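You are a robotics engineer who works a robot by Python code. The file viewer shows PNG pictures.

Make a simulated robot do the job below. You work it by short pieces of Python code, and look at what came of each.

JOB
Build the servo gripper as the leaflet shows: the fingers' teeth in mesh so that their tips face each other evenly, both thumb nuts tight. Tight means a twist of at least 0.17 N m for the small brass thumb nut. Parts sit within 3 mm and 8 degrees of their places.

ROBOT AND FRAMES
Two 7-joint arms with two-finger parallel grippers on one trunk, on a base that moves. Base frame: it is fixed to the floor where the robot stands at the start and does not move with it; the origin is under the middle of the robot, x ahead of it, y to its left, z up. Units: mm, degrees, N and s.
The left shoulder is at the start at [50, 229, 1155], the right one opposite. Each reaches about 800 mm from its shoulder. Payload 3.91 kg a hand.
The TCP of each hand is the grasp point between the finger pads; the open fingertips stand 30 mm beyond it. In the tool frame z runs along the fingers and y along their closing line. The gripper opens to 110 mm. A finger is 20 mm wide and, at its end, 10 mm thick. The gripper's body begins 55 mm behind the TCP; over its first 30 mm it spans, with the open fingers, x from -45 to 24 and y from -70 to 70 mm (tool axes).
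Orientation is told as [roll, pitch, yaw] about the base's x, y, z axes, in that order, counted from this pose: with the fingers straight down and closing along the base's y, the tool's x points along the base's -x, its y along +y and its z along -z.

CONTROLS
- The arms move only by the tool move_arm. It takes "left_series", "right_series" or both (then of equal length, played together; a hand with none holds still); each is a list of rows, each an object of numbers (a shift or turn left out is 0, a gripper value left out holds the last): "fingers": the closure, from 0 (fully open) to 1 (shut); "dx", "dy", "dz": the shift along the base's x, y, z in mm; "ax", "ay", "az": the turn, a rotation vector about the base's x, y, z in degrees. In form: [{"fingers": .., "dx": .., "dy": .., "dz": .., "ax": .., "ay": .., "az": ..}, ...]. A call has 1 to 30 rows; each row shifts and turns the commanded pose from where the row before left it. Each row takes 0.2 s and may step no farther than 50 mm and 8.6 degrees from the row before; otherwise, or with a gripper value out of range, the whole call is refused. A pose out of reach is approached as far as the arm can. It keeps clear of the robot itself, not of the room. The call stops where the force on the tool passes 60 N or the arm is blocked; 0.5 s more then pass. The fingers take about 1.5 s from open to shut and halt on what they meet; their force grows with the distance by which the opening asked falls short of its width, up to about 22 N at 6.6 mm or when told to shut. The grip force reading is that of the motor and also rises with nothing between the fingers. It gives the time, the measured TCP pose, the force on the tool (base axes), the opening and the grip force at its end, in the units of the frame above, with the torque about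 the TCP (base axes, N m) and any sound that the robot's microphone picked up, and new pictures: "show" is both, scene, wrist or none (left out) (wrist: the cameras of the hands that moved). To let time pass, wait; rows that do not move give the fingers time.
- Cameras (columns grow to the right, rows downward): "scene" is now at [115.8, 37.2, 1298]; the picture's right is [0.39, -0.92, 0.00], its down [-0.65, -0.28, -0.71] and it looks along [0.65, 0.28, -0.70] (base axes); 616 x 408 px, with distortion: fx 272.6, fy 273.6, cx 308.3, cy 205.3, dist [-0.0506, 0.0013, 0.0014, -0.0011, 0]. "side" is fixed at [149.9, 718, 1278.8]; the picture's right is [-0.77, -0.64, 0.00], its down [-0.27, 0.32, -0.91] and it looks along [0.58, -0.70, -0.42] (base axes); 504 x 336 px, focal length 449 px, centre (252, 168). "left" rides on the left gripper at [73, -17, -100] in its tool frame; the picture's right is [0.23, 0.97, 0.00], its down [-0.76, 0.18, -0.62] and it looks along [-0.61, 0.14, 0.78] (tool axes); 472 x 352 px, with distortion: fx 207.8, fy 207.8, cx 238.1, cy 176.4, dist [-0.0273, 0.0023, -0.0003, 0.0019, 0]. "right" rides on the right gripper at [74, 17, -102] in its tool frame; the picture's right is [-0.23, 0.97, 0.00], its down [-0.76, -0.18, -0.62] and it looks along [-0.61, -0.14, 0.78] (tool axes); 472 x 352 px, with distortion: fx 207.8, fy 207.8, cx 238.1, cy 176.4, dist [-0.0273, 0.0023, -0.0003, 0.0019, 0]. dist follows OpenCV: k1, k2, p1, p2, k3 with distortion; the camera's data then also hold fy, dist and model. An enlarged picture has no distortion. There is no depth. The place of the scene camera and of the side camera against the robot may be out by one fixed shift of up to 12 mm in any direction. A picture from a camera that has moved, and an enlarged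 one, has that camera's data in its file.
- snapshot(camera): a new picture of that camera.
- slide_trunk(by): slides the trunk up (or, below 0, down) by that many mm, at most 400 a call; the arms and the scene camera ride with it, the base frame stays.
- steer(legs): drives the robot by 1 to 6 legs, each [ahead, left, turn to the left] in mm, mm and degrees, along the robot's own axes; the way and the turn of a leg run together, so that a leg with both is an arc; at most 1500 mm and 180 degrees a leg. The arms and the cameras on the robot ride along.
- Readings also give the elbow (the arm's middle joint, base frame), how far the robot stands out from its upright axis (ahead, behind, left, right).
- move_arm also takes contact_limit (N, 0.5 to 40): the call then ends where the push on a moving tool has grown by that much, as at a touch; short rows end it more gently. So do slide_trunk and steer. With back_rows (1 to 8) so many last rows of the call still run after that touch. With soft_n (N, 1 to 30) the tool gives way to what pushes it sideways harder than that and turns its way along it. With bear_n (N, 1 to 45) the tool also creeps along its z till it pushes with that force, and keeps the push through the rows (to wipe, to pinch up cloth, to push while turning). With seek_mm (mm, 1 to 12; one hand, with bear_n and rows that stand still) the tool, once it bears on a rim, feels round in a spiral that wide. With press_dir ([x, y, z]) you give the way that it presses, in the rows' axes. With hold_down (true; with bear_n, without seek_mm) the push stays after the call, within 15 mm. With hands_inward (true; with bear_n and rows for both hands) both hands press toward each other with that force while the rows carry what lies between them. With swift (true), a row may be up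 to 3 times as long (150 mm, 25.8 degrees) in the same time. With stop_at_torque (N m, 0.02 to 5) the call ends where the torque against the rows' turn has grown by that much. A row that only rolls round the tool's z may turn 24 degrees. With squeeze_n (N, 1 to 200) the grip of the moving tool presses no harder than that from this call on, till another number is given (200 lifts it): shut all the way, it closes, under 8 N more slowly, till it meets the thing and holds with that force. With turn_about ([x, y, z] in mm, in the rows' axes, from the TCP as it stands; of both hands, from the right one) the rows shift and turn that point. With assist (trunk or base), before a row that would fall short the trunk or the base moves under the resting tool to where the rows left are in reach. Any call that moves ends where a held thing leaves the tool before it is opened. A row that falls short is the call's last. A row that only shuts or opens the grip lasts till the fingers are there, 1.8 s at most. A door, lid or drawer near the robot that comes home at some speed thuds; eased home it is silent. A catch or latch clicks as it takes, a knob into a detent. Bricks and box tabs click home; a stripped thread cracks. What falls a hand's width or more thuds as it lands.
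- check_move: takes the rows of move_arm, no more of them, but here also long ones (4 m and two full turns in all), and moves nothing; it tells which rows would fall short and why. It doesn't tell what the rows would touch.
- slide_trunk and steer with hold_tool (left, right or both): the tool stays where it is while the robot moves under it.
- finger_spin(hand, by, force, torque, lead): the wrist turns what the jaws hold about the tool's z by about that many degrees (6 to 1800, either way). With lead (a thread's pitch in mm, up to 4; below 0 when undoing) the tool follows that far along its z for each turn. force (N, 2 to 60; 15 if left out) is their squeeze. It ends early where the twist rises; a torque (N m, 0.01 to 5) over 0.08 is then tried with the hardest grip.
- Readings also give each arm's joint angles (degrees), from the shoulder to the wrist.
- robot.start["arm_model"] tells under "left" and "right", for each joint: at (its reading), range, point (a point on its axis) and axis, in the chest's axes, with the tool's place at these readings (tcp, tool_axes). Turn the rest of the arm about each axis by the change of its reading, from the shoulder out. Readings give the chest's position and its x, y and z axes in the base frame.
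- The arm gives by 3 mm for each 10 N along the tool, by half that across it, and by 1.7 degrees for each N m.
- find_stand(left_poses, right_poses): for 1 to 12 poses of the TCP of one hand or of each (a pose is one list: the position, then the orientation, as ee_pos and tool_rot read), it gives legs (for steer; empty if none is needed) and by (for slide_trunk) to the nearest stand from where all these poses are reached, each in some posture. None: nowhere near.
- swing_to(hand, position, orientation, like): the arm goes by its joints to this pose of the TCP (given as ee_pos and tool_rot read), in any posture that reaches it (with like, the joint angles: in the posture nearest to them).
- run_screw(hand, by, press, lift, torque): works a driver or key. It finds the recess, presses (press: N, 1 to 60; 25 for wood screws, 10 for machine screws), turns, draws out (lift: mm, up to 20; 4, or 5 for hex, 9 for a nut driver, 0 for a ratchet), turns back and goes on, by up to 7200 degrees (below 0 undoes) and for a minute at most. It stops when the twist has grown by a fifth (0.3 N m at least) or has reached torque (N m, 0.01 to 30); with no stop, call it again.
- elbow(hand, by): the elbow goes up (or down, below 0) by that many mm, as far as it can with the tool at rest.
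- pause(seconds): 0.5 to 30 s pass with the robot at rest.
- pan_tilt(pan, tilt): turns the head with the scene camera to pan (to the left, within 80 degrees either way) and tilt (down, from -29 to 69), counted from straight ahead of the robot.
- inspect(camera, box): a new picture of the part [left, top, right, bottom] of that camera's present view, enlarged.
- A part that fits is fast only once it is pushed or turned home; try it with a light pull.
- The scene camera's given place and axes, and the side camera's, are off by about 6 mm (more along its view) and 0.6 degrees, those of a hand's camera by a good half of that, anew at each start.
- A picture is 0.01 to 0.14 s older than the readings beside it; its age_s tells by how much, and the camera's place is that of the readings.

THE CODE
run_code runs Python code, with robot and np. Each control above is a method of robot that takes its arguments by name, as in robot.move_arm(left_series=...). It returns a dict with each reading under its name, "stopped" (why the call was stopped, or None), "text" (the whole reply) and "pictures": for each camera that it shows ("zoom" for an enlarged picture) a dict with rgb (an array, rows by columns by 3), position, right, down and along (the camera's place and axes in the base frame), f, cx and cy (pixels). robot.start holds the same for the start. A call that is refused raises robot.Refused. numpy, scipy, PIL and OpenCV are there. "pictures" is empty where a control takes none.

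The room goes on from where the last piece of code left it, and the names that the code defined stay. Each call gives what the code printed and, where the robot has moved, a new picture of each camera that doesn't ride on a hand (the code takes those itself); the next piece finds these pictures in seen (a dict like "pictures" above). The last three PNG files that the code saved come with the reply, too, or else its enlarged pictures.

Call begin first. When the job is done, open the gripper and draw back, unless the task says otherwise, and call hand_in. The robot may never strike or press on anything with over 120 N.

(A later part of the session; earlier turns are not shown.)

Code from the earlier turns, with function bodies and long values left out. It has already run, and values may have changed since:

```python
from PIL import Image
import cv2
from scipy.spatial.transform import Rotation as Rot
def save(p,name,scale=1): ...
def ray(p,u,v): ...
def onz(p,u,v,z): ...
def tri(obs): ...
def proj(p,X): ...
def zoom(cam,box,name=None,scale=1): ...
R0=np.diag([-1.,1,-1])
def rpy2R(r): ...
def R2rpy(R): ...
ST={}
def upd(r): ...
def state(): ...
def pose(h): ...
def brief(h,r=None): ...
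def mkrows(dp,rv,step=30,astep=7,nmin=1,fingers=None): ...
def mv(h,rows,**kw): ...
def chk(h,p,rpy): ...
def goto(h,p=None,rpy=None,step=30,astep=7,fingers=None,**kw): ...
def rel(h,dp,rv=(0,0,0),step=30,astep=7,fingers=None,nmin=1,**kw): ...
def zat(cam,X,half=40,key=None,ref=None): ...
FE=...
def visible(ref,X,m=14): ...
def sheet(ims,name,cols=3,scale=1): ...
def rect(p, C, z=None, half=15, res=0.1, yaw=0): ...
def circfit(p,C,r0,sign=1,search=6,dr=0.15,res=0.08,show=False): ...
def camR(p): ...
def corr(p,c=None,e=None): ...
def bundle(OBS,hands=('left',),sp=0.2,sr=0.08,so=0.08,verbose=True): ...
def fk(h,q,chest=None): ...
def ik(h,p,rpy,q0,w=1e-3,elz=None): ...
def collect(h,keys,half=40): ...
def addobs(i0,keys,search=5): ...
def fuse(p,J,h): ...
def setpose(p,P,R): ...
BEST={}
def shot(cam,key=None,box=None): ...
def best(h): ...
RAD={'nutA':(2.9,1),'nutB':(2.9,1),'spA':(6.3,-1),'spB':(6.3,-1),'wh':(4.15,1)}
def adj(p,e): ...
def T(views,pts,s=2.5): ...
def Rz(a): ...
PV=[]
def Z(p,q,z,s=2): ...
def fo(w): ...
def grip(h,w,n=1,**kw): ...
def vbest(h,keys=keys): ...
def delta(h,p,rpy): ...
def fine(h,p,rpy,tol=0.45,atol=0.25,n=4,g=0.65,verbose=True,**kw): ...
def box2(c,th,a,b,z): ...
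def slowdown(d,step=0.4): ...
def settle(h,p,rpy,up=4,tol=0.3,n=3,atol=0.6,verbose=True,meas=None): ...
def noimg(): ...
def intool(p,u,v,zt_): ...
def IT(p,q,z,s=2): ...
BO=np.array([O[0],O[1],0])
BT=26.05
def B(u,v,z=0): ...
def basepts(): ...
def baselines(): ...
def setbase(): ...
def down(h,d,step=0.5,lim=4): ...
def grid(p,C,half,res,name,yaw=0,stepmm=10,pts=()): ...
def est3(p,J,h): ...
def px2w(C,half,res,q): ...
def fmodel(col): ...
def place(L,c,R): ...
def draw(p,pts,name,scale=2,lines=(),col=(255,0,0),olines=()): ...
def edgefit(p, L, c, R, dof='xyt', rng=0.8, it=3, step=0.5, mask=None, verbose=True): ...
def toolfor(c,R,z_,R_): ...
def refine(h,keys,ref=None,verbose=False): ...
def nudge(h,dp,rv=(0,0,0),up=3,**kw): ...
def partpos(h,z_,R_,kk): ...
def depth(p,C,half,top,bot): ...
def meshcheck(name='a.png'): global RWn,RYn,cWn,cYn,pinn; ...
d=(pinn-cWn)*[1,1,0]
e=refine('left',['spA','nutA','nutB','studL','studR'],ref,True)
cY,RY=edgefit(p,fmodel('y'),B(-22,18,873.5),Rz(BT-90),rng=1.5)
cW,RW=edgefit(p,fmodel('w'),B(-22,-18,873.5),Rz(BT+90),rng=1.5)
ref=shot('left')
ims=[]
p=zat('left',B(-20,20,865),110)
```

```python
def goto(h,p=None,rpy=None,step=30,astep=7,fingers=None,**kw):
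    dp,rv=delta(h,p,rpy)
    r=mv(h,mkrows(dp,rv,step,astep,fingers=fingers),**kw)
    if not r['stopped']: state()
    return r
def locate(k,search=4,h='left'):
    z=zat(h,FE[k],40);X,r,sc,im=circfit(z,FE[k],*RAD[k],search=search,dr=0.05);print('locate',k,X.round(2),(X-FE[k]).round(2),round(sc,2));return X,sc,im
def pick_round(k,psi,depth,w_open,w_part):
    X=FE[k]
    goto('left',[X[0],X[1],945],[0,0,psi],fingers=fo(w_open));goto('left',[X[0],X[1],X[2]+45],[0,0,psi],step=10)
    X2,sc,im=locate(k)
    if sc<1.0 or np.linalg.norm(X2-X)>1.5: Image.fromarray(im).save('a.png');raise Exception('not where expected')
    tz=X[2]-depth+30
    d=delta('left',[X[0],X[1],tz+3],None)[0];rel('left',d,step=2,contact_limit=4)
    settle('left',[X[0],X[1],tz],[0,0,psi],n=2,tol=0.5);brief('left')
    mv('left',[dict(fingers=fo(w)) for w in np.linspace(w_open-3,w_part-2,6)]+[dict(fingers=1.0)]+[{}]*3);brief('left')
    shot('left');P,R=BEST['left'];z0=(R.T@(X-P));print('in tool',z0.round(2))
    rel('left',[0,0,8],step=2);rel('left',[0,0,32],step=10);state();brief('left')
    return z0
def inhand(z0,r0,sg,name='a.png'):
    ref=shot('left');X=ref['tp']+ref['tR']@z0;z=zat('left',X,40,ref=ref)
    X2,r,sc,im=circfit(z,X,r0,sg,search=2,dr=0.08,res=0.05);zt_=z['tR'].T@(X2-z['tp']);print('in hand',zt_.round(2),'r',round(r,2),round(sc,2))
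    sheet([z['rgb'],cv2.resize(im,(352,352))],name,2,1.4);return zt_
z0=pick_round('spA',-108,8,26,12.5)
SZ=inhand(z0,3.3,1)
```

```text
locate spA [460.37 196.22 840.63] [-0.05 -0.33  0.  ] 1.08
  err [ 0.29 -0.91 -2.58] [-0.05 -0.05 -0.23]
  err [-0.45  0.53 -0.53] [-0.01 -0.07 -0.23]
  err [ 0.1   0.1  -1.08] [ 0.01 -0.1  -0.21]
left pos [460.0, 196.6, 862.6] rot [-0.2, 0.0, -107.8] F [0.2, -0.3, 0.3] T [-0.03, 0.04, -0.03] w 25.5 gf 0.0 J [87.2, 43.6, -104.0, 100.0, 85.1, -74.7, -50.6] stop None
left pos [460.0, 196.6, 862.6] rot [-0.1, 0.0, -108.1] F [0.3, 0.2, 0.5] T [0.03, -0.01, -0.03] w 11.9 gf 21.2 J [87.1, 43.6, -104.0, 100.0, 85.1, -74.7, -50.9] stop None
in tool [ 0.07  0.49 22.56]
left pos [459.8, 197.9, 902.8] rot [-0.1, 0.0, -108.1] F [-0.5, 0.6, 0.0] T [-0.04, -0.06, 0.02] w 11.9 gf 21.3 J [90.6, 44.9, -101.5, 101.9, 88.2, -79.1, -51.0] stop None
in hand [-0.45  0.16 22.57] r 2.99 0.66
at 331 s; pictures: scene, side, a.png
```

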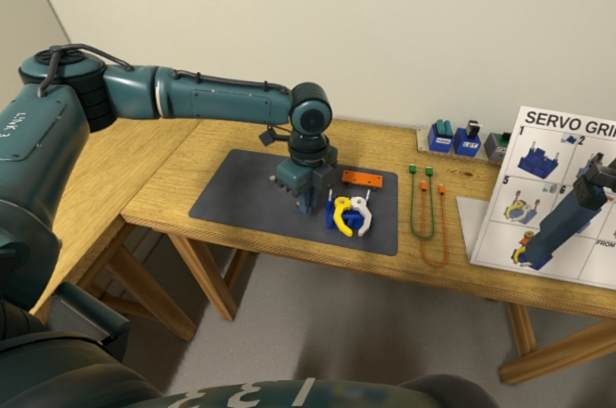

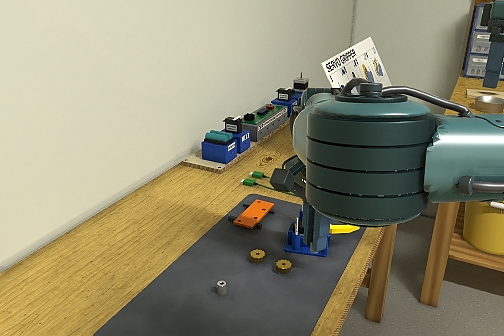

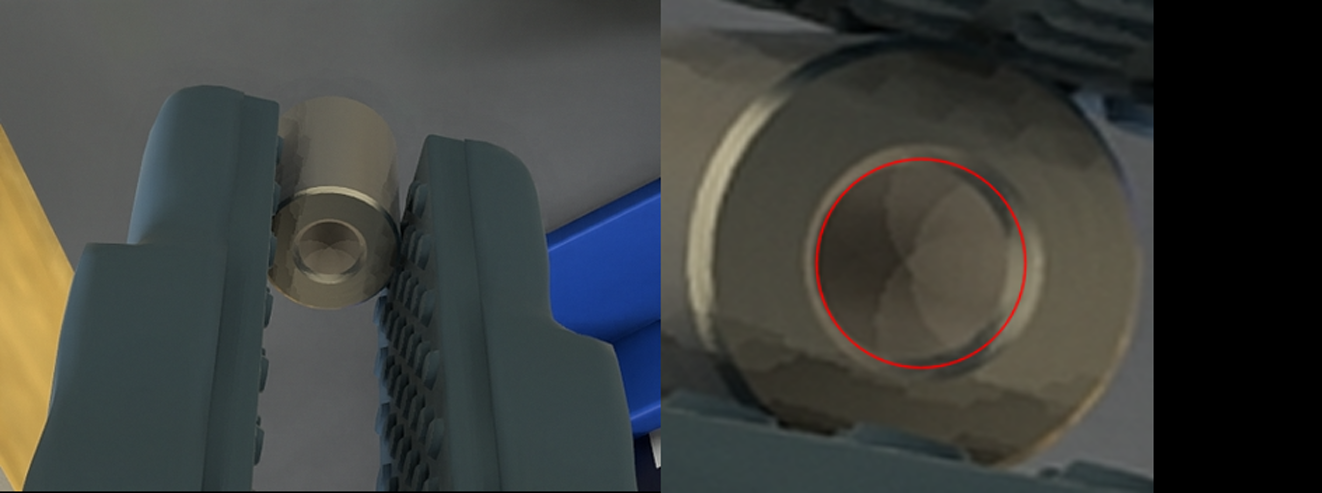

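```python
SZ=np.array([-0.55,0.15,22.57])
def over(X,z_,rpy,ztcp):
    R=rpy2R(rpy);t=np.array(X,float)-R@z_;t[2]=ztcp;return t
rp_=[0,0,-108];tp_=over(FE['studL'],SZ,rp_,932.5)
rel('left',[0,0,45],step=15);goto('left',tp_+[0,0,14],rp_);
kk=['studR','pin','nutA','spB','nutB','studL']
ref=shot('left');e=refine('left',kk,ref,True)
kk=['studR','pin','nutA']
rel('left',[0,0,-10],step=2,contact_limit=3)
settle('left',tp_,rp_,meas=lambda:vbest('left',kk),n=3,tol=0.35)
e,cb=partpos('left',SZ,np.eye(3),kk)
p=adj(zat('left',FE['studL'],80),e);draw(p,basepts()+[p['tp']+p['tR']@SZ],'a.png',2)
pz=shot('side',None,[270,165,354,221]);save(pz,'b.png',1.5)
```

```text
refine [('nutA', np.float64(1.39)), ('nutB', np.float64(1.34))] [ 0.09  0.54 -0.42  0.01 -0.    0.01] res [ 0.05  0.02 -0.05 -0.03]
  err [-0.63 -0.43 -4.86] [ 0.02 -0.09  0.08]
  err [-0.71 -0.38 -0.3 ] [-0.07 -0.09  0.12]
  err [0.59 0.48 0.13] [-0.08 -0.09  0.12]
  err [ 0.37 -0.03 -0.76] [ 0.03 -0.05  0.75]
refine [('studR', np.float64(0.73)), ('nutA', np.float64(1.39))] [-0.31  0.34  0.26  0.   -0.03 -0.67] res [-0.08  0.04  0.06 -0.05]
part in base frame [ -0.34  41.19 910.65] rpy [-179.96    0.04   45.19]
at 346 s; pictures: scene, side, a.png, b.png
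```

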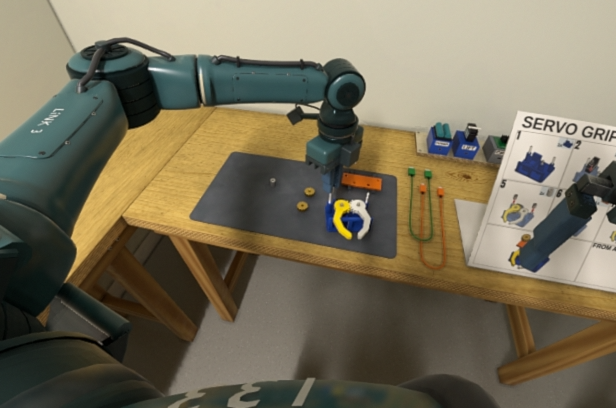

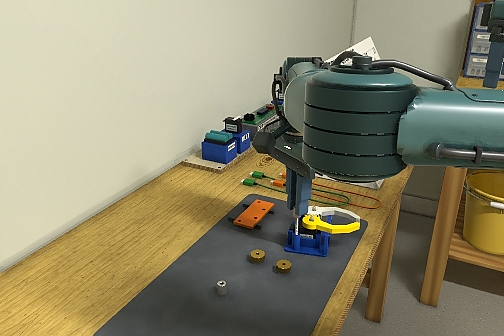

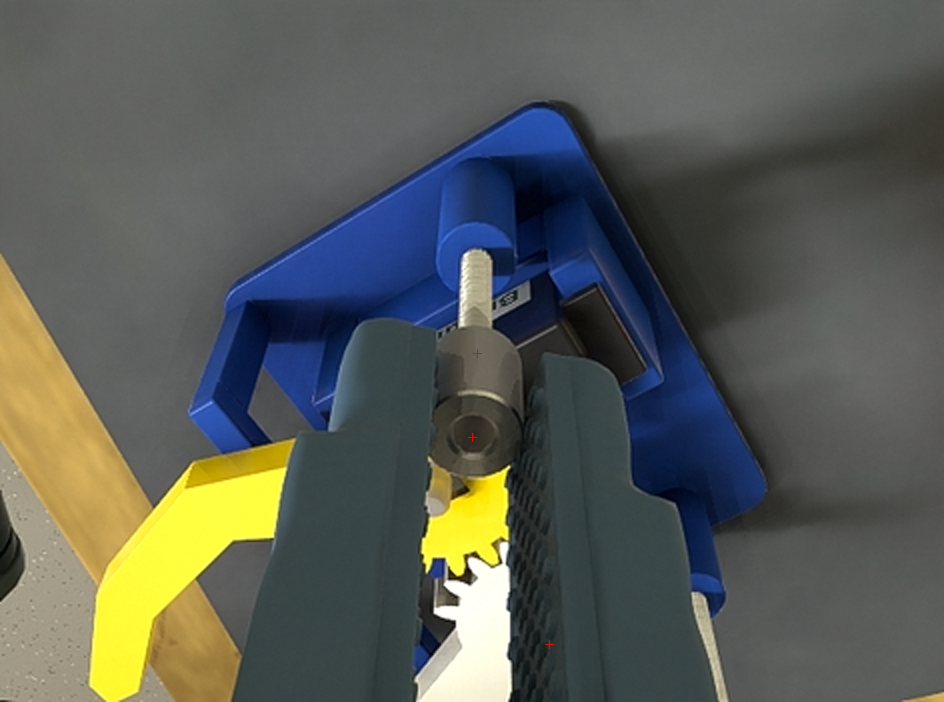

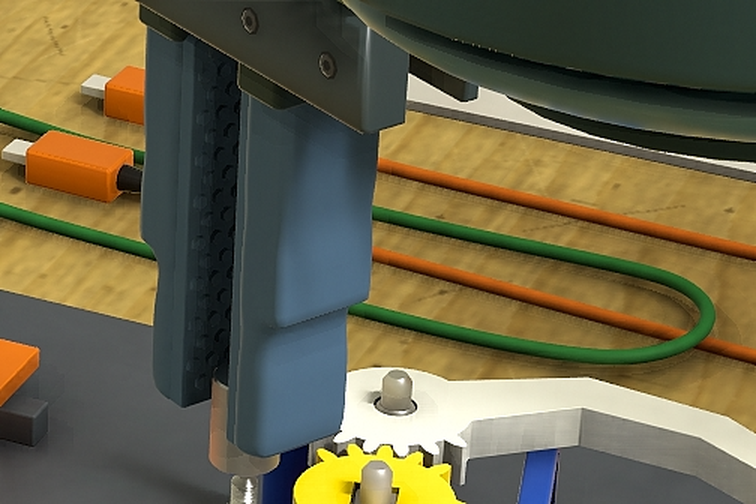

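```python
kk=['nutA','nutB']
e,cb=partpos('left',SZ,np.eye(3),kk)
d=Rz(BT)@(np.array([0,41,0])-cb)*[1,1,0];print(d)
if np.linalg.norm(d)>0.4: mv('left',mkrows(d*0.5,np.zeros(3),0.2))
r=down('left',10,0.35,3)
if not r['stopped']: r=down('left',29,0.5,3)
state();print(ST['left_mean force'],best('left'))
p=zat('left',FE['studL']-[0,0,15],80);draw(p,[p['tp']+p['tR']@SZ],'a.png',1.6)
pz=shot('side',None,[265,190,349,246]);save(pz,'b.png',1.5)
```

```text
refine [('nutA', np.float64(1.39)), ('nutB', np.float64(1.33))] [ 0.3   0.45 -0.51  0.   -0.01 -0.02] res [ 0.04 -0.04 -0.04  0.02]
part in base frame [  0.25  41.03 909.88] rpy [-179.94    0.05   45.84]
[-0.2122064  -0.13269112 -0.        ]
  z [513.5, 169.8, 924.1] F [0.2, 0.2, -0.2] None []
  z [513.7, 169.2, 907.9] F [-0.2, -0.4, 0.2] None []
  z [513.9, 168.1, 897.1] F [0.1, -0.6, 0.4] stopped in row 28 (left hand): the force on the tool changed by as much as was asked; the commanded pose now lies on the row's line, as far along as the tool got []
[-0.11, 0.13, 0.42] (array([513.76, 168.76, 897.3 ]), array([  -0.11,   -0.  , -108.08]))
at 365 s; pictures: scene, side, a.png, b.png
```

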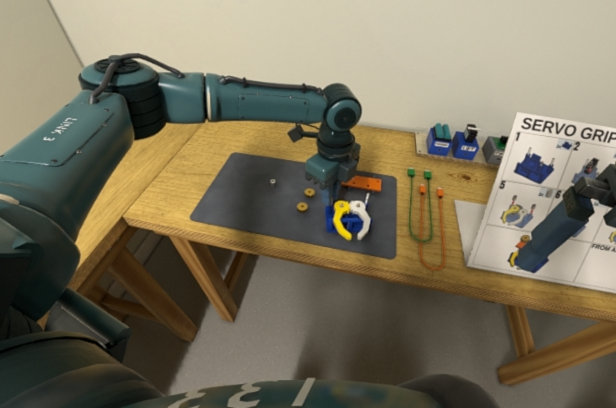

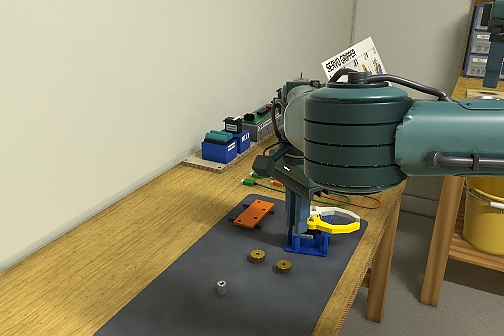

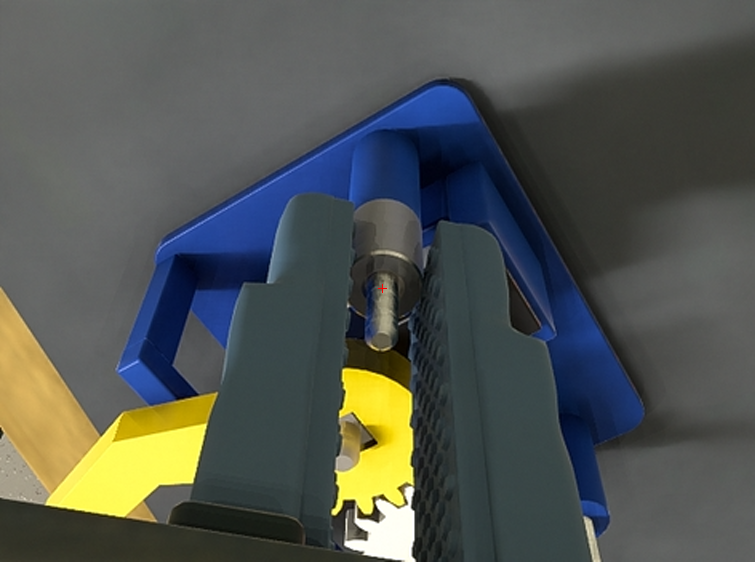

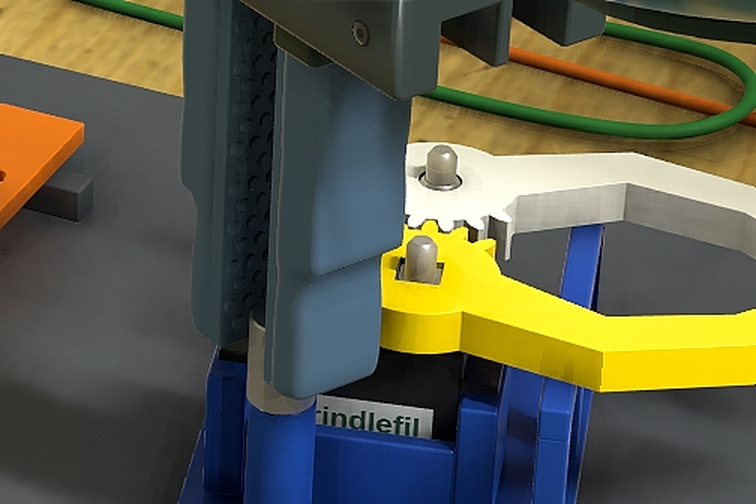

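```python
grip('left',20);mv('left',[{}]*2);brief('left')
rel('left',[0,0,28],step=2,contact_limit=3);rel('left',[0,0,22],step=10)
z0=pick_round('spB',-20,8,26,12.5)
SZ=inhand(z0,3.4,0)
```

```text
left pos [514.0, 168.2, 897.1] rot [-0.1, 0.0, -108.1] F [0.2, -0.8, -0.3] T [0.0, -0.01, 0.02] w 20.1 gf 0.1 J [86.7, 34.5, -98.9, 85.9, 88.1, -79.1, -56.3] stop None
locate spB [537.2  330.31 840.7 ] [0.3  0.43 0.  ] 1.32
  err [-0.24  0.16 -3.63] [ 0.13 -0.   -0.42]
  err [-0.29  0.16  0.35] [ 0.12  0.05 -0.33]
left pos [536.9, 329.4, 861.9] rot [-0.2, -0.1, -19.6] F [-0.5, 0.3, 0.5] T [0.02, -0.01, -0.02] w 26.2 gf 0.0 J [85.1, 48.2, -100.5, 75.5, 90.4, -75.4, 7.9] stop None
left pos [536.9, 329.4, 861.9] rot [-0.2, -0.1, -19.6] F [-0.2, -0.4, 0.4] T [-0.05, 0.01, -0.01] w 12.1 gf 20.9 J [85.1, 48.2, -100.5, 75.5, 90.4, -75.4, 7.9] stop None
in tool [ 0.36  0.09 21.65]
left pos [536.9, 328.1, 903.5] rot [-0.2, -0.1, -19.6] F [0.3, 0.0, 0.4] T [0.0, 0.04, 0.01] w 12.1 gf 21.5 J [88.6, 49.5, -98.5, 77.7, 91.3, -80.4, 8.5] stop None
in hand [-0.23  0.24 21.65] r 3.26 0.82
at 387 s; pictures: scene, side, a.png
```

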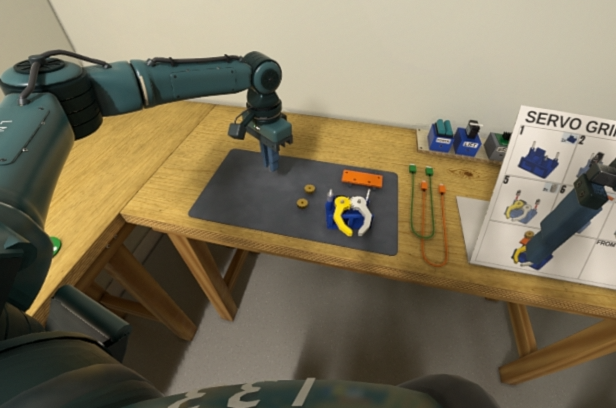

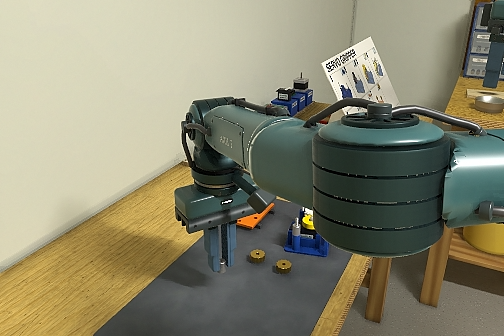

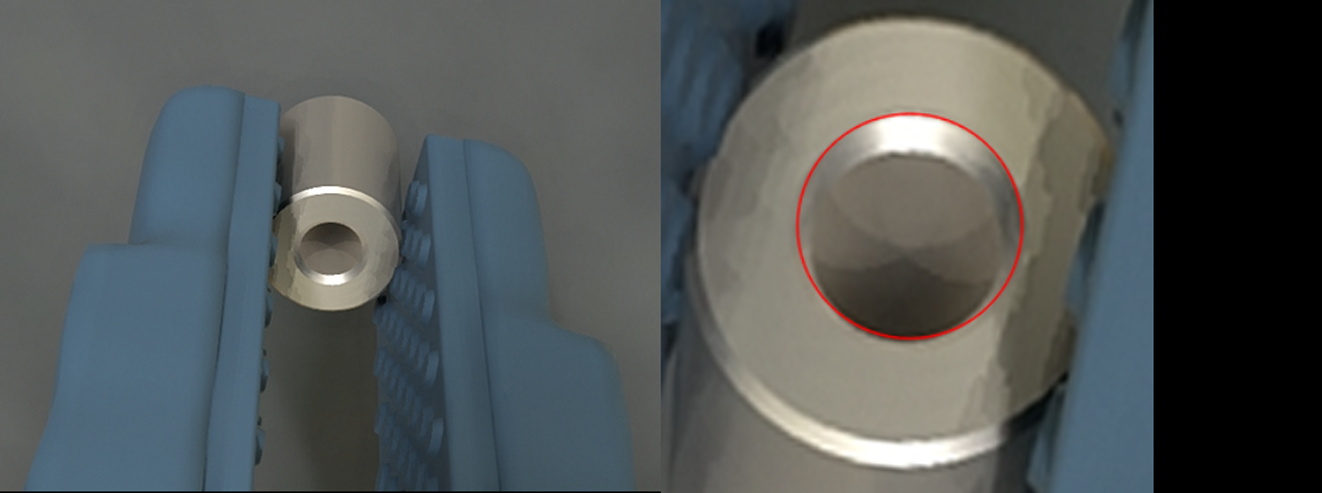

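```python
SZ=np.array([-0.15,0.2,21.65])
rp_=[0,0,-20];tp_=over(FE['studR'],SZ,rp_,932)
rel('left',[0,0,50],step=15);goto('left',tp_+[0,0,20],rp_)
rel('left',[0,0,-15],step=3,contact_limit=3);state()
kk=['studL','pin','shaft']
ref=shot('left');e=refine('left',kk,ref,True)
p=adj(zat('left',FE['pin'],110),e);draw(p,basepts()+[FE['shaft'],p['tp']+p['tR']@SZ],'a.png',2)
print(best('left'),tp_)
```

```text
refine [('studL', np.float64(1.03)), ('pin', np.float64(1.27))] [-0.    0.04 -0.01 -0.   -0.    0.01] res [-0.01 -0.03  0.01  0.03]
(array([550.26,  95.25, 935.45]), array([  0.01,   0.09, -20.11])) [549.12652472  94.78714377 932.        ]
at 393 s; pictures: scene, side, a.png
```

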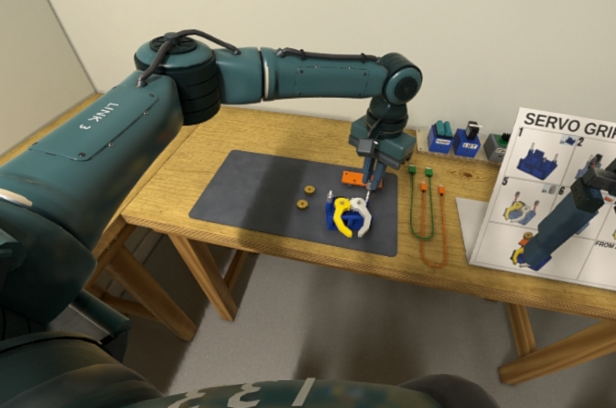

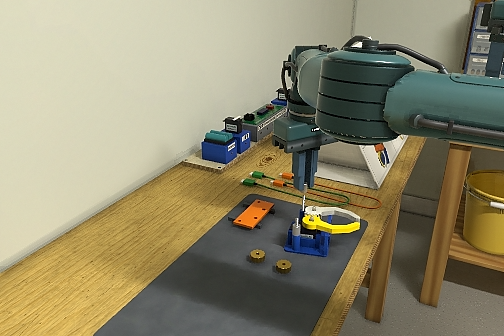

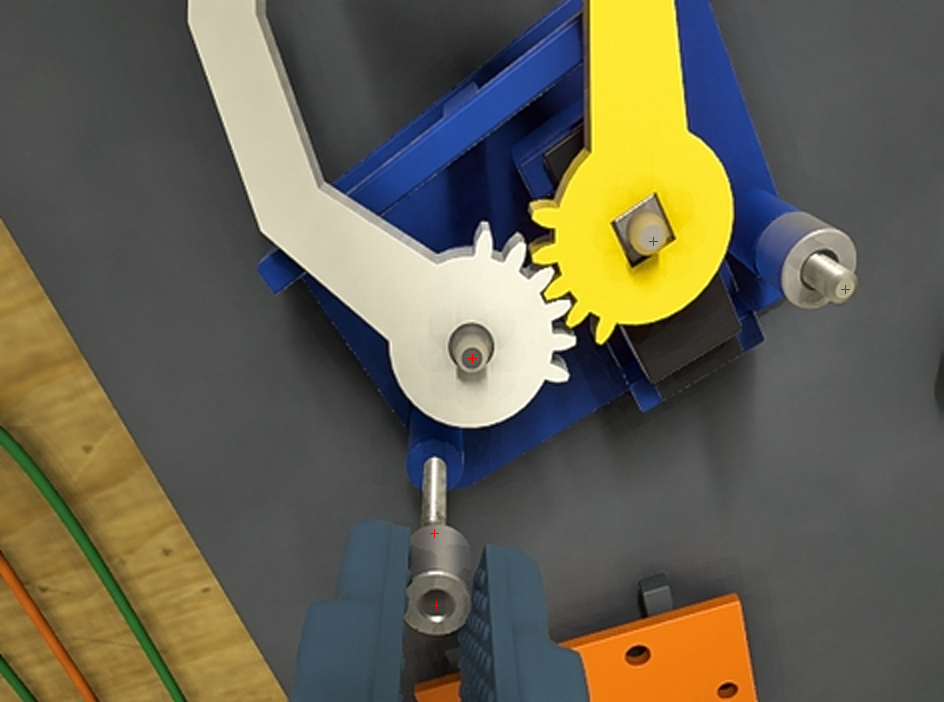

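```python
kk=['studL','pin']
settle('left',tp_,rp_,meas=lambda:vbest('left',kk),n=3,tol=0.45)
r=down('left',10,0.35,3)
if not r['stopped']: r=down('left',29,0.5,3)
state();print(ST['left_mean force'],best('left'))
p=zat('left',FE['studR']-[0,0,15],80);draw(p,[p['tp']+p['tR']@SZ],'a.png',1.6)
pz=shot('scene',None,[325,175,400,225]);save(pz,'b.png',1.3)
```

```text
err [-1.13 -0.5  -3.44] [-0.04 -0.07  0.09]
  err [ 0.72  0.22 -0.32] [-0.04 -0.09  0.12]
  err [ 0.14 -0.01  0.63] [-0.05 -0.1   0.09]
  z [549.1, 91.6, 922.3] F [-0.1, 0.0, 0.0] None []
  z [547.9, 94.9, 908.2] F [-1.1, -0.2, 0.0] None []
  z [548.3, 94.7, 895.1] F [-1.0, -0.1, 0.4] stopped in row 28 (left hand): the force on the tool changed by as much as was asked; the commanded pose now lies on the row's line, as far along as the tool got []
[0.13, -0.36, 0.18] (array([549.28,  94.48, 895.88]), array([  0.02,   0.11, -20.04]))
at 419 s; pictures: scene, side, a.png, b.png
```

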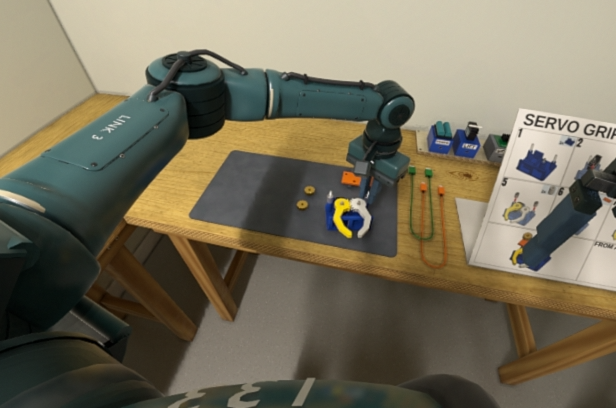

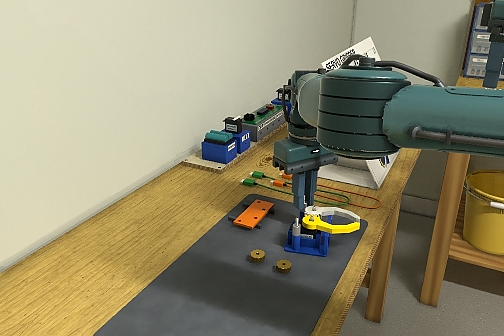

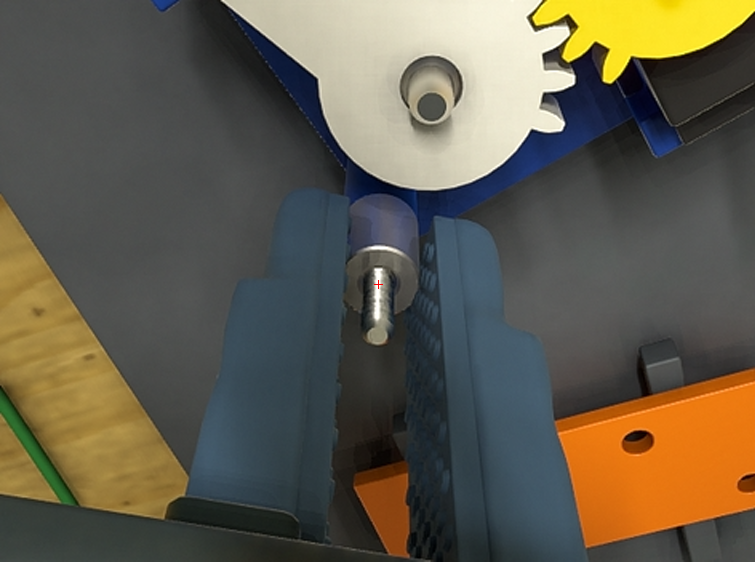

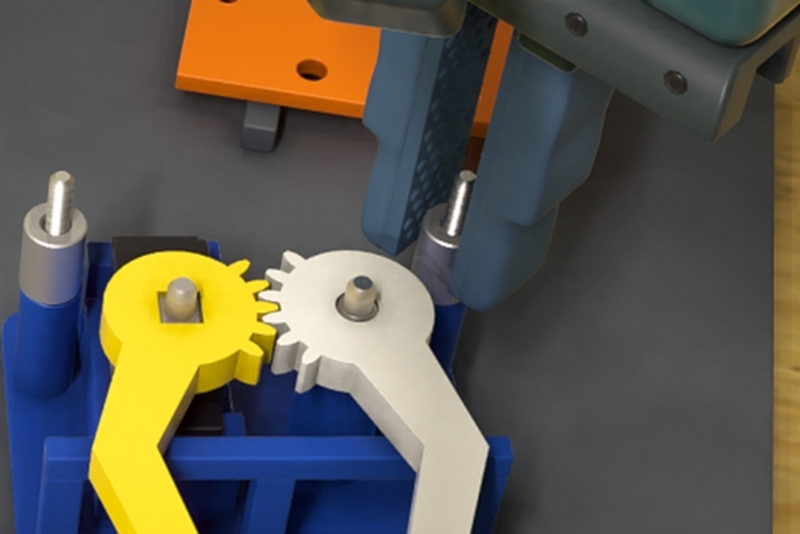

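```python
grip('left',20);mv('left',[{}]*2);brief('left')
rel('left',[0,0,28],step=2,contact_limit=3);rel('left',[0,0,22],step=10)
goto('left',[600,125,945],[0,0,13],fingers=0)
off3=[0,566.4,1132.8]
hp={'pL':[(248,56),(975,146),(1528,360)],'pR':[(507,190),(917,356),(1222,307)],'qL':[(280,176),(885,202),(1447,264)],'qR':[(389,228),(865,295),(1303,237)],
'cFL':[(165,160),(874,104),(1570,253)],'cFR':[(457,295),(827,361),(1170,181)],'cBL':[(238,5),(1012,127),(1554,395)],'cBR':[(552,173),(937,375),(1197,335)]}
PP={}
for k,q in hp.items():
    PP[k],res=T(PV,[(a-o,b) for (a,b),o in zip(q,off3)],1.2);print(k,PP[k].round(1),res)
d=PP['pL']-PP['pR'];PT=np.degrees(np.arctan2(d[1],d[0]))-90;PO=(PP['pL']+PP['pR'])/2;print(PT,PO)
for k in PP: print(k,(Rz(-PT)@(PP[k]-PO)).round(1))
ref=shot('left');e=refine('left',['nutB','studL','studR','pin'],ref,True)
P1=adj(zat('left',PO+Rz(PT)@[-11,0,0],70),e);draw(P1,list(PP.values()),'a.png',2)
```

```text
left pos [548.4, 94.8, 895.1] rot [0.0, 0.1, -20.1] F [-0.1, 0.4, -0.6] T [-0.01, 0.0, 0.02] w 19.8 gf 0.0 J [87.9, 19.1, -99.9, 70.3, 91.8, -79.4, 31.1] stop None
pL [639.5 171.8 835. ] [0.17, 0.09, 0.21]
pR [657.3  91.5 835.1] [0.18, 0.09, 0.2]
qL [622.9 144.5 834.9] [0.08, 0.2, 0.14]
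qR [630.8 109.  834.5] [0.17, 0.24, 0.25]
cFL [607.7 172.9 835.9] [0.37, 0.27, 0.31]
cFR [629.3  77.9 836.3] [0.04, 0.53, 0.51]
cBL [646.1 181.7 836.1] [0.13, 0.13, 0.12]
cBR [667.5  86.2 835.7] [0.15, 0.28, 0.4]
12.53287465010716 [648.4156484  131.655675   835.05605129]
pL [ 0.  41.1 -0.1]
pR [ -0.  -41.1   0.1]
qL [-22.1  18.   -0.1]
qR [-22.1 -18.3  -0.5]
cFL [-30.8  49.1   0.9]
cFR [-30.3 -48.3   1.2]
cBL [ 8.6 49.3  1. ]
cBR [  8.7 -48.5   0.7]
refine [('nutB', np.float64(1.3)), ('studL', np.float64(1.0)), ('studR', np.float64(0.75))] [-0.    0.45 -0.3  -0.01 -0.03  0.04] res [-0.03  0.03 -0.   -0.27  0.04  0.12]
at 426 s; pictures: scene, side, a.png
```

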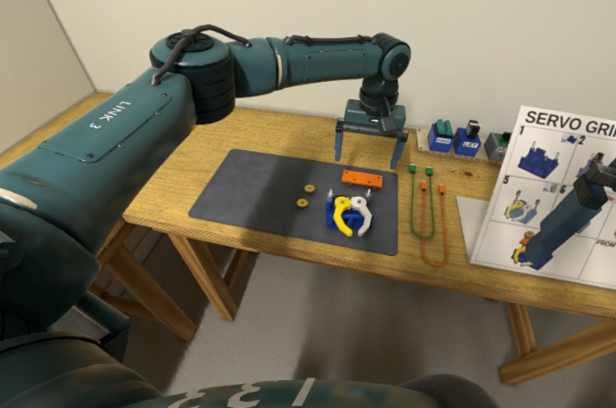

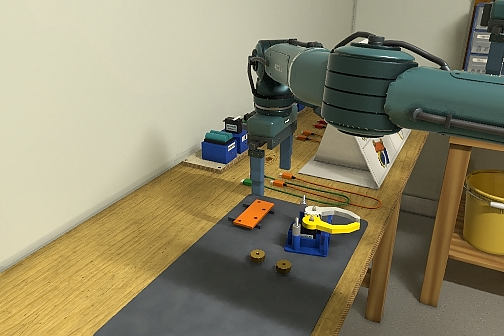

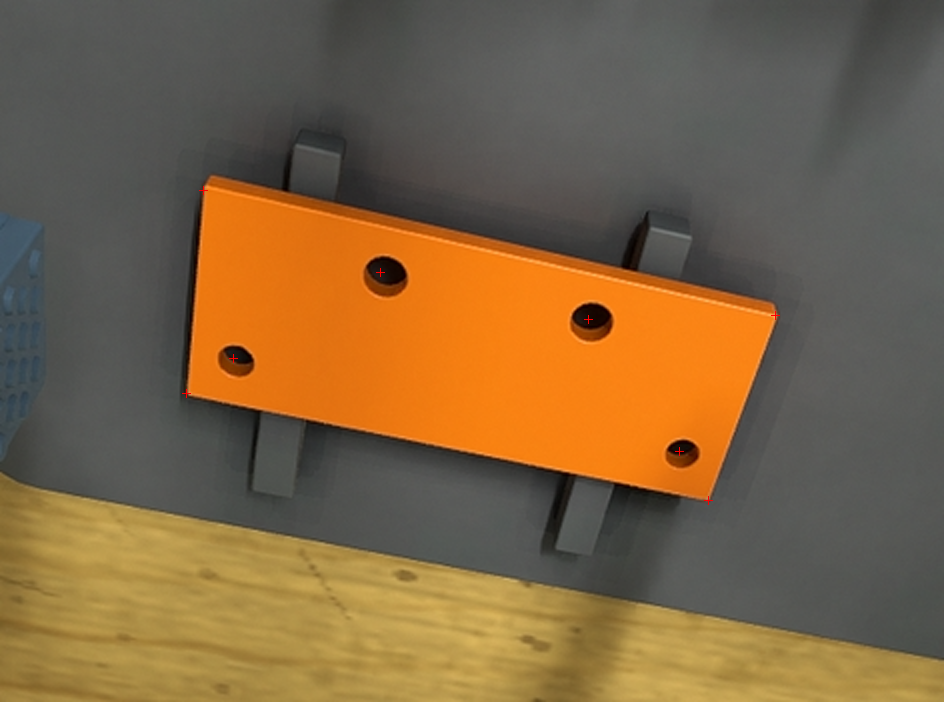

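```python
HOL={'pL':([0,41,0],3.05),'pR':([0,-41,0],3.05),'qL':([-22,18,0],3.5),'qR':([-22,-18,0],3.5)}
for k,(x,r0) in HOL.items():
    obs=[];rr=[]
    for p in PV+[P1]:
        X=PO+Rz(PT)@x;X[2]=836
        X2,r,sc,im=circfit(p,X,r0,1,search=1.5,dr=0.12);obs.append((p,*proj(p,X2)[0]));rr.append(round(r,2))
    PP[k],res=tri(obs);print(k,PP[k].round(2),res,rr)
d=PP['pL']-PP['pR'];PT=np.degrees(np.arctan2(d[1],d[0]))-90;PO=(PP['pL']+PP['pR'])/2;PO[2]=np.mean([PP[k][2] for k in HOL]);print(PT,PO)
for k in HOL: print(k,(Rz(-PT)@(PP[k]-PO)).round(2))
t_=np.linspace(0,2*np.pi,25)
PM=[np.array([[8.5,49,0],[8.5,-49,0],[-30.5,-49,0],[-30.5,49,0],[8.5,49,0]])]+[np.array(x)+np.c_[r*np.cos(t_),r*np.sin(t_),0*t_] for x,r in HOL.values()]
gp=PO+Rz(PT)@[-11,0,0]
print(chk('left',[gp[0],gp[1],860],[0,0,PT]))
goto('left',[gp[0],gp[1],935],[0,0,PT]);goto('left',[gp[0],gp[1],885],[0,0,PT],step=8)
settle('left',[gp[0],gp[1],880],[0,0,PT],n=2,tol=0.5)
p=zat('left',gp,100);cP,RP=edgefit(p,PM,PO,Rz(PT),rng=1.5);draw(p,[],'a.png',2,olines=place(PM,cP,RP))
pz=shot('side',None,[205,165,300,235]);save(pz,'b.png',1.6)
```

```text
pL [639.38 171.97 835.9 ] [0.11, 0.13, 0.31, 0.16] [np.float64(3.1), np.float64(3.12), np.float64(3.06), np.float64(3.04)]
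pR [657.1   91.97 835.88] [0.16, 0.27, 0.41, 0.2] [np.float64(3.06), np.float64(2.97), np.float64(3.07), np.float64(3.05)]
qL [622.85 144.79 835.89] [0.12, 0.24, 0.36, 0.15] [np.float64(3.69), np.float64(3.64), np.float64(3.66), np.float64(3.6)]
qR [630.63 109.67 835.9 ] [0.15, 0.24, 0.41, 0.2] [np.float64(3.69), np.float64(3.65), np.float64(3.69), np.float64(3.65)]
12.49375742370674 [648.23914462 131.96945983 835.89325865]
pL [ 0.   40.97  0.01]
pR [  0.   -40.97  -0.01]
qL [-22.02  18.01  -0.  ]
qR [-22.02 -17.96   0.01]
every row is in reach
  err [ 0.57 -1.33 -4.46] [-0.08 -0.16 -0.02]
  err [-0.82 -0.03 -0.69] [-0.05 -0.12 -0.05]
  err [-0.33  0.12  0.87] [-0.07 -0.12 -0.03]
edgefit xyt [ 0.33 -0.11 -0.02] n 514 / 644 med 0.1
at 436 s; pictures: scene, side, a.png, b.png
```

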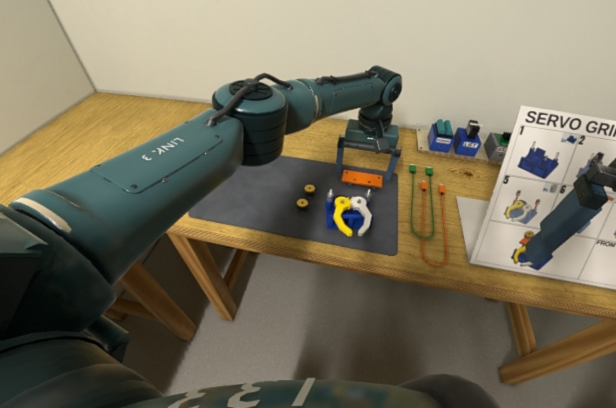

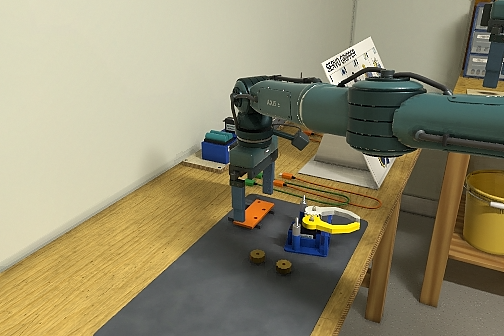

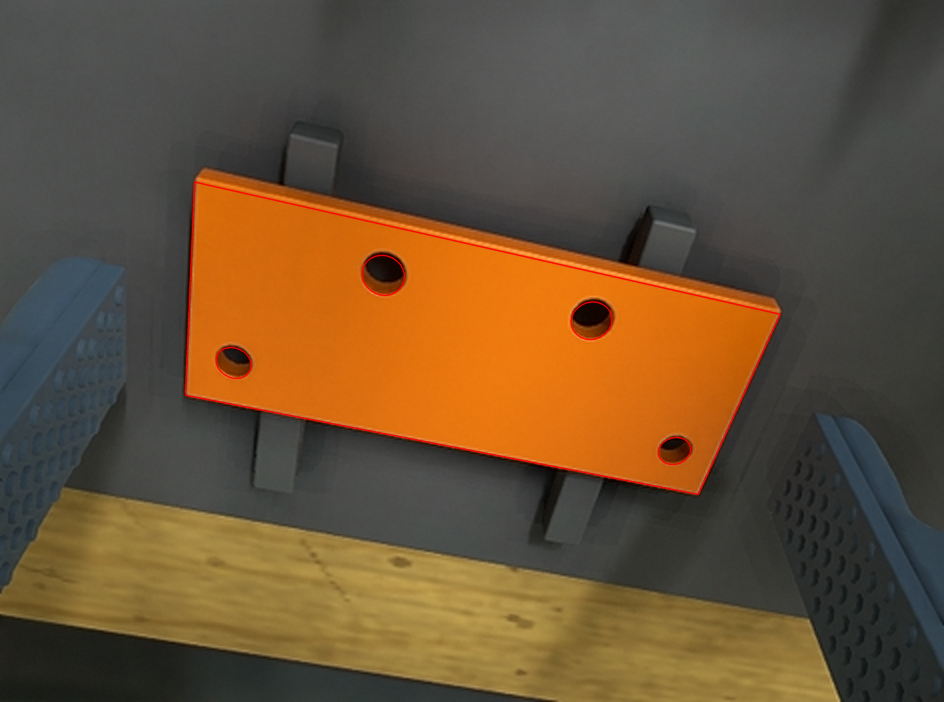

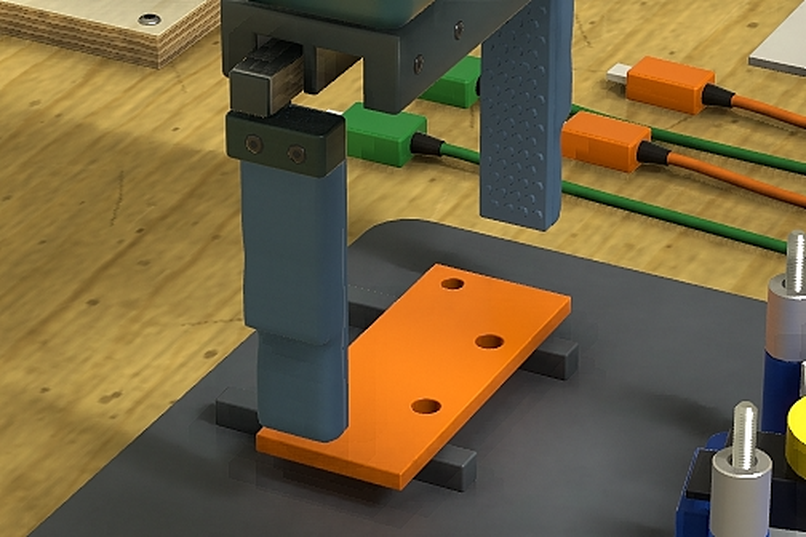

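```python
HOL['qL']=([-22,18,0],3.65);HOL['qR']=([-22,-18,0],3.65)
PM=[np.array([[8.5,49,0],[8.5,-49,0],[-30.8,-49,0],[-30.8,49,0],[8.5,49,0]])]+[np.array(x)+np.c_[r*np.cos(t_),r*np.sin(t_),0*t_] for x,r in HOL.values()]
down('left',17,1.2,3)
settle('left',[gp[0],gp[1],859.3],[0,0,PT],n=1,tol=0.5);brief('left')
mv('left',[dict(fingers=fo(w)) for w in (106,103,100,97,94)]+[dict(fingers=fo(85))]+[{}]*4);brief('left')
g1=zat('left',gp,110);PZ=g1['tR'].T@(PO-g1['tp']);PR=g1['tR'].T@Rz(PT);print(PZ)
rel('left',[0,0,8],step=2);rel('left',[0,0,32],step=8);state();brief('left')
def platefit(dof='xyt'):
    global PZ,PR
    P,R=pose('left');g=zat('left',P+R@(PZ+[11,0,0]),110)
    c,Rr=edgefit(g,PM[1:],g['tp']+g['tR']@PZ,g['tR']@PR,dof=dof,rng=1.2,step=0.3)
    return g,g['tR'].T@(c-g['tp']),g['tR'].T@Rr
g2,z_,R_=platefit('xyzrpt');print(z_,Rot.from_matrix(R_@R0).as_euler('xyz',degrees=True))
g2,PZ,PR=platefit();print(PZ,Rot.from_matrix(PR@R0).as_euler('xyz',degrees=True))
draw(g2,[],'a.png',2,olines=place(PM,g2['tp']+g2['tR']@PZ,g2['tR']@PR))
pz=shot('side',None,[205,160,300,230]);save(pz,'b.png',1.6)
```

```text
z [637.5, 128.6, 863.8] F [-0.5, -0.9, 0.6] None []
  err [-0.44  0.13 -4.25] [-0.05 -0.15 -0.07]
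  err [-0.29  0.66  0.01] [-0.07 -0.12 -0.03]
left pos [638.5, 129.2, 858.8] rot [0.1, 0.1, 12.5] F [0.6, -0.1, -1.2] T [-0.03, -0.01, 0.0] w 109.5 gf 0.0 J [81.6, 2.2, -96.6, 24.0, 92.9, -79.7, 34.5] stop None
left pos [638.7, 129.3, 859.4] rot [0.1, 0.1, 12.5] F [-0.1, -0.2, 0.3] T [-0.04, 0.04, 0.0] w 96.8 gf 21.5 J [81.5, 2.1, -96.5, 23.8, 92.8, -79.6, 34.4] stop None
[-10.59233136   0.71176573  22.74445464]
left pos [637.7, 129.8, 899.7] rot [0.1, 0.1, 12.6] F [-0.6, 0.4, -0.3] T [0.01, 0.0, -0.01] w 96.8 gf 21.0 J [86.9, 5.4, -99.8, 30.9, 97.1, -82.3, 37.8] stop None
edgefit xyzrpt [ 0.14 -0.57  0.13 -0.38 -0.26 -0.18] n 236 / 240 med 0.081
[-10.73687003   0.14006322  22.61439512] [ 0.4594805  -0.38568646  0.16991094]
edgefit xyt [ 0.18 -0.56 -0.01] n 233 / 240 med 0.09
[-10.7724394    0.14932196  22.7432307 ] [ 0.0842679  -0.12620993 -0.00110121]
at 448 s; pictures: scene, side, a.png, b.png
```

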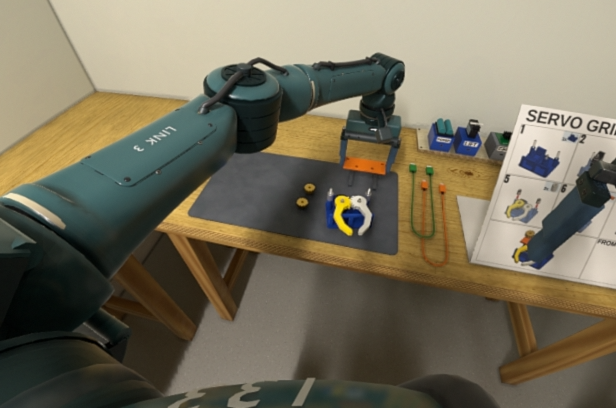

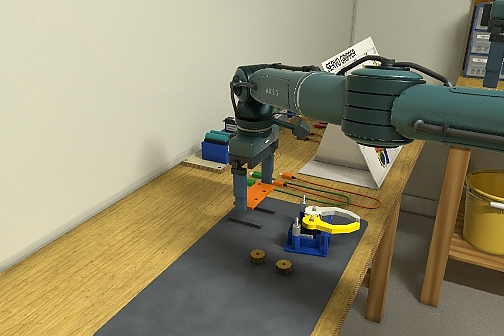

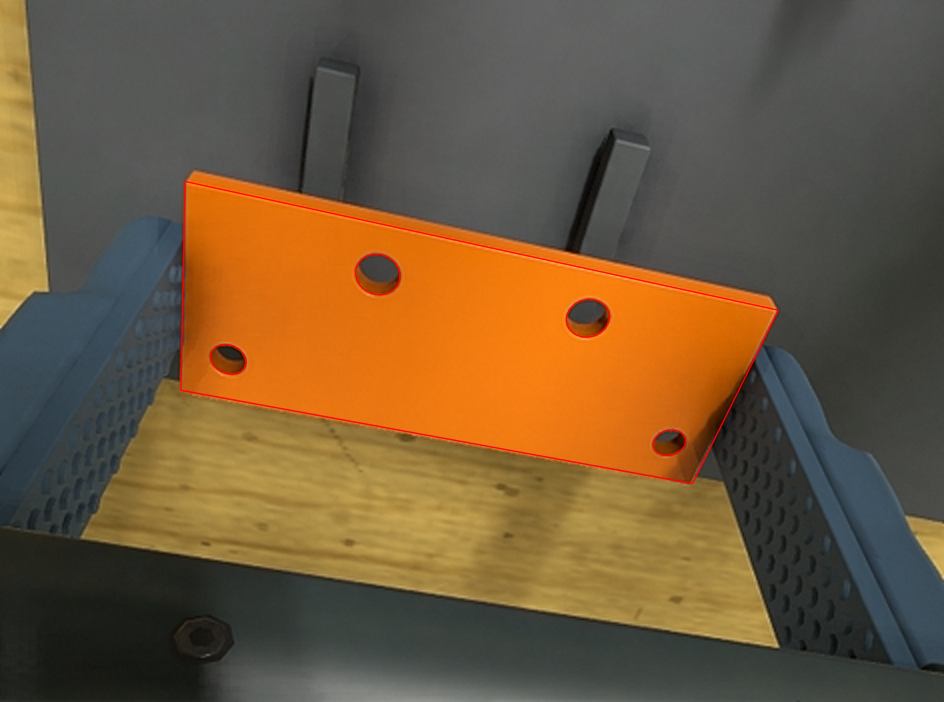

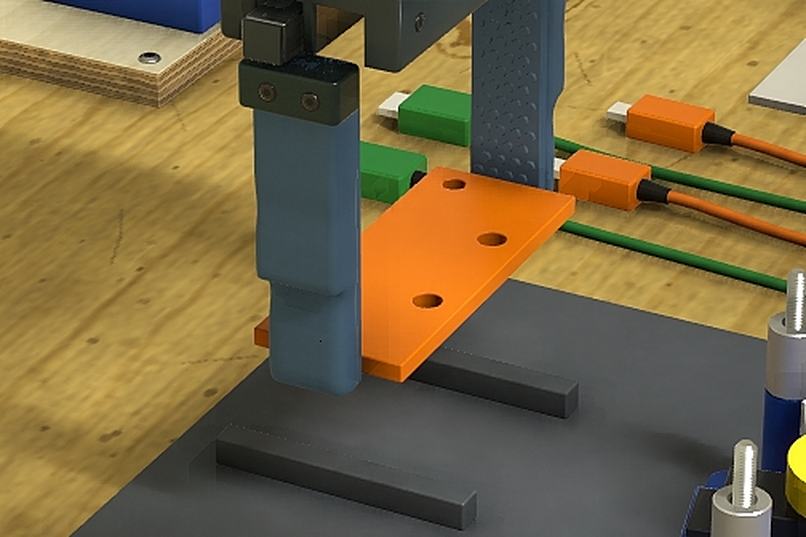

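```python
tp_,rp_=toolfor(B(0,0,896),Rz(BT),PZ,PR);print(tp_,rp_)
rel('left',[0,0,48],step=10);goto('left',[tp_[0],tp_[1],947],rp_,step=20,astep=4)
kk=['pin','shaft','nutA','nutB']
ref=shot('left');e=refine('left',kk,ref,True)
p=adj(zat('left',B(-30,10,875),130),e);draw(p,basepts()+[FE['shaft'],FE['nutA'],FE['nutB']],'b.png',2,baselines()[:1])
rel('left',[0,0,-24],step=2,contact_limit=3)
kk=['nutA','nutB']
settle('left',tp_,rp_,meas=lambda:vbest('left',kk),n=3,tol=0.35,atol=0.3)
e,cb=partpos('left',PZ,PR,kk)
p=adj(zat('left',B(-30,10,875),130),e);draw(p,basepts()+[FE['shaft'],FE['nutA'],FE['nutB']],'a.png',2,baselines()[:1],olines=place(PM,p['tp']+p['tR']@PZ,p['tR']@PR))
pz=shot('side',None,[262,180,352,250]);save(pz,'c.png',1.6)
```

```text
[521.77765375 126.88582438 918.76666088] [ 0.08426568  0.12621141 26.04908441]
refine [('pin', np.float64(1.19)), ('nutA', np.float64(1.33))] [-0.28 -0.23 -0.4   0.01 -0.01 -0.05] res [ 0.02 -0.05 -0.02  0.03]
  err [ 0.59 -0.22 -5.53] [0.06 0.19 0.1 ]
  err [-0.47  0.72  0.68] [0.06 0.18 0.18]
  err [ 0.42 -0.95 -1.12] [0.08 0.2  0.19]
  err [-0.34  0.09  0.7 ] [0.11 0.22 0.12]
refine [('nutA', np.float64(1.34)), ('nutB', np.float64(1.34))] [ 0.15  0.23  0.3   0.01 -0.   -0.01] res [ 0.01  0.01 -0.01  0.  ]
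part in base frame [  0.33  -0.33 895.32] rpy [-0.2  -0.15 -0.12]
at 466 s; pictures: scene, side, b.png, a.png, c.png
```

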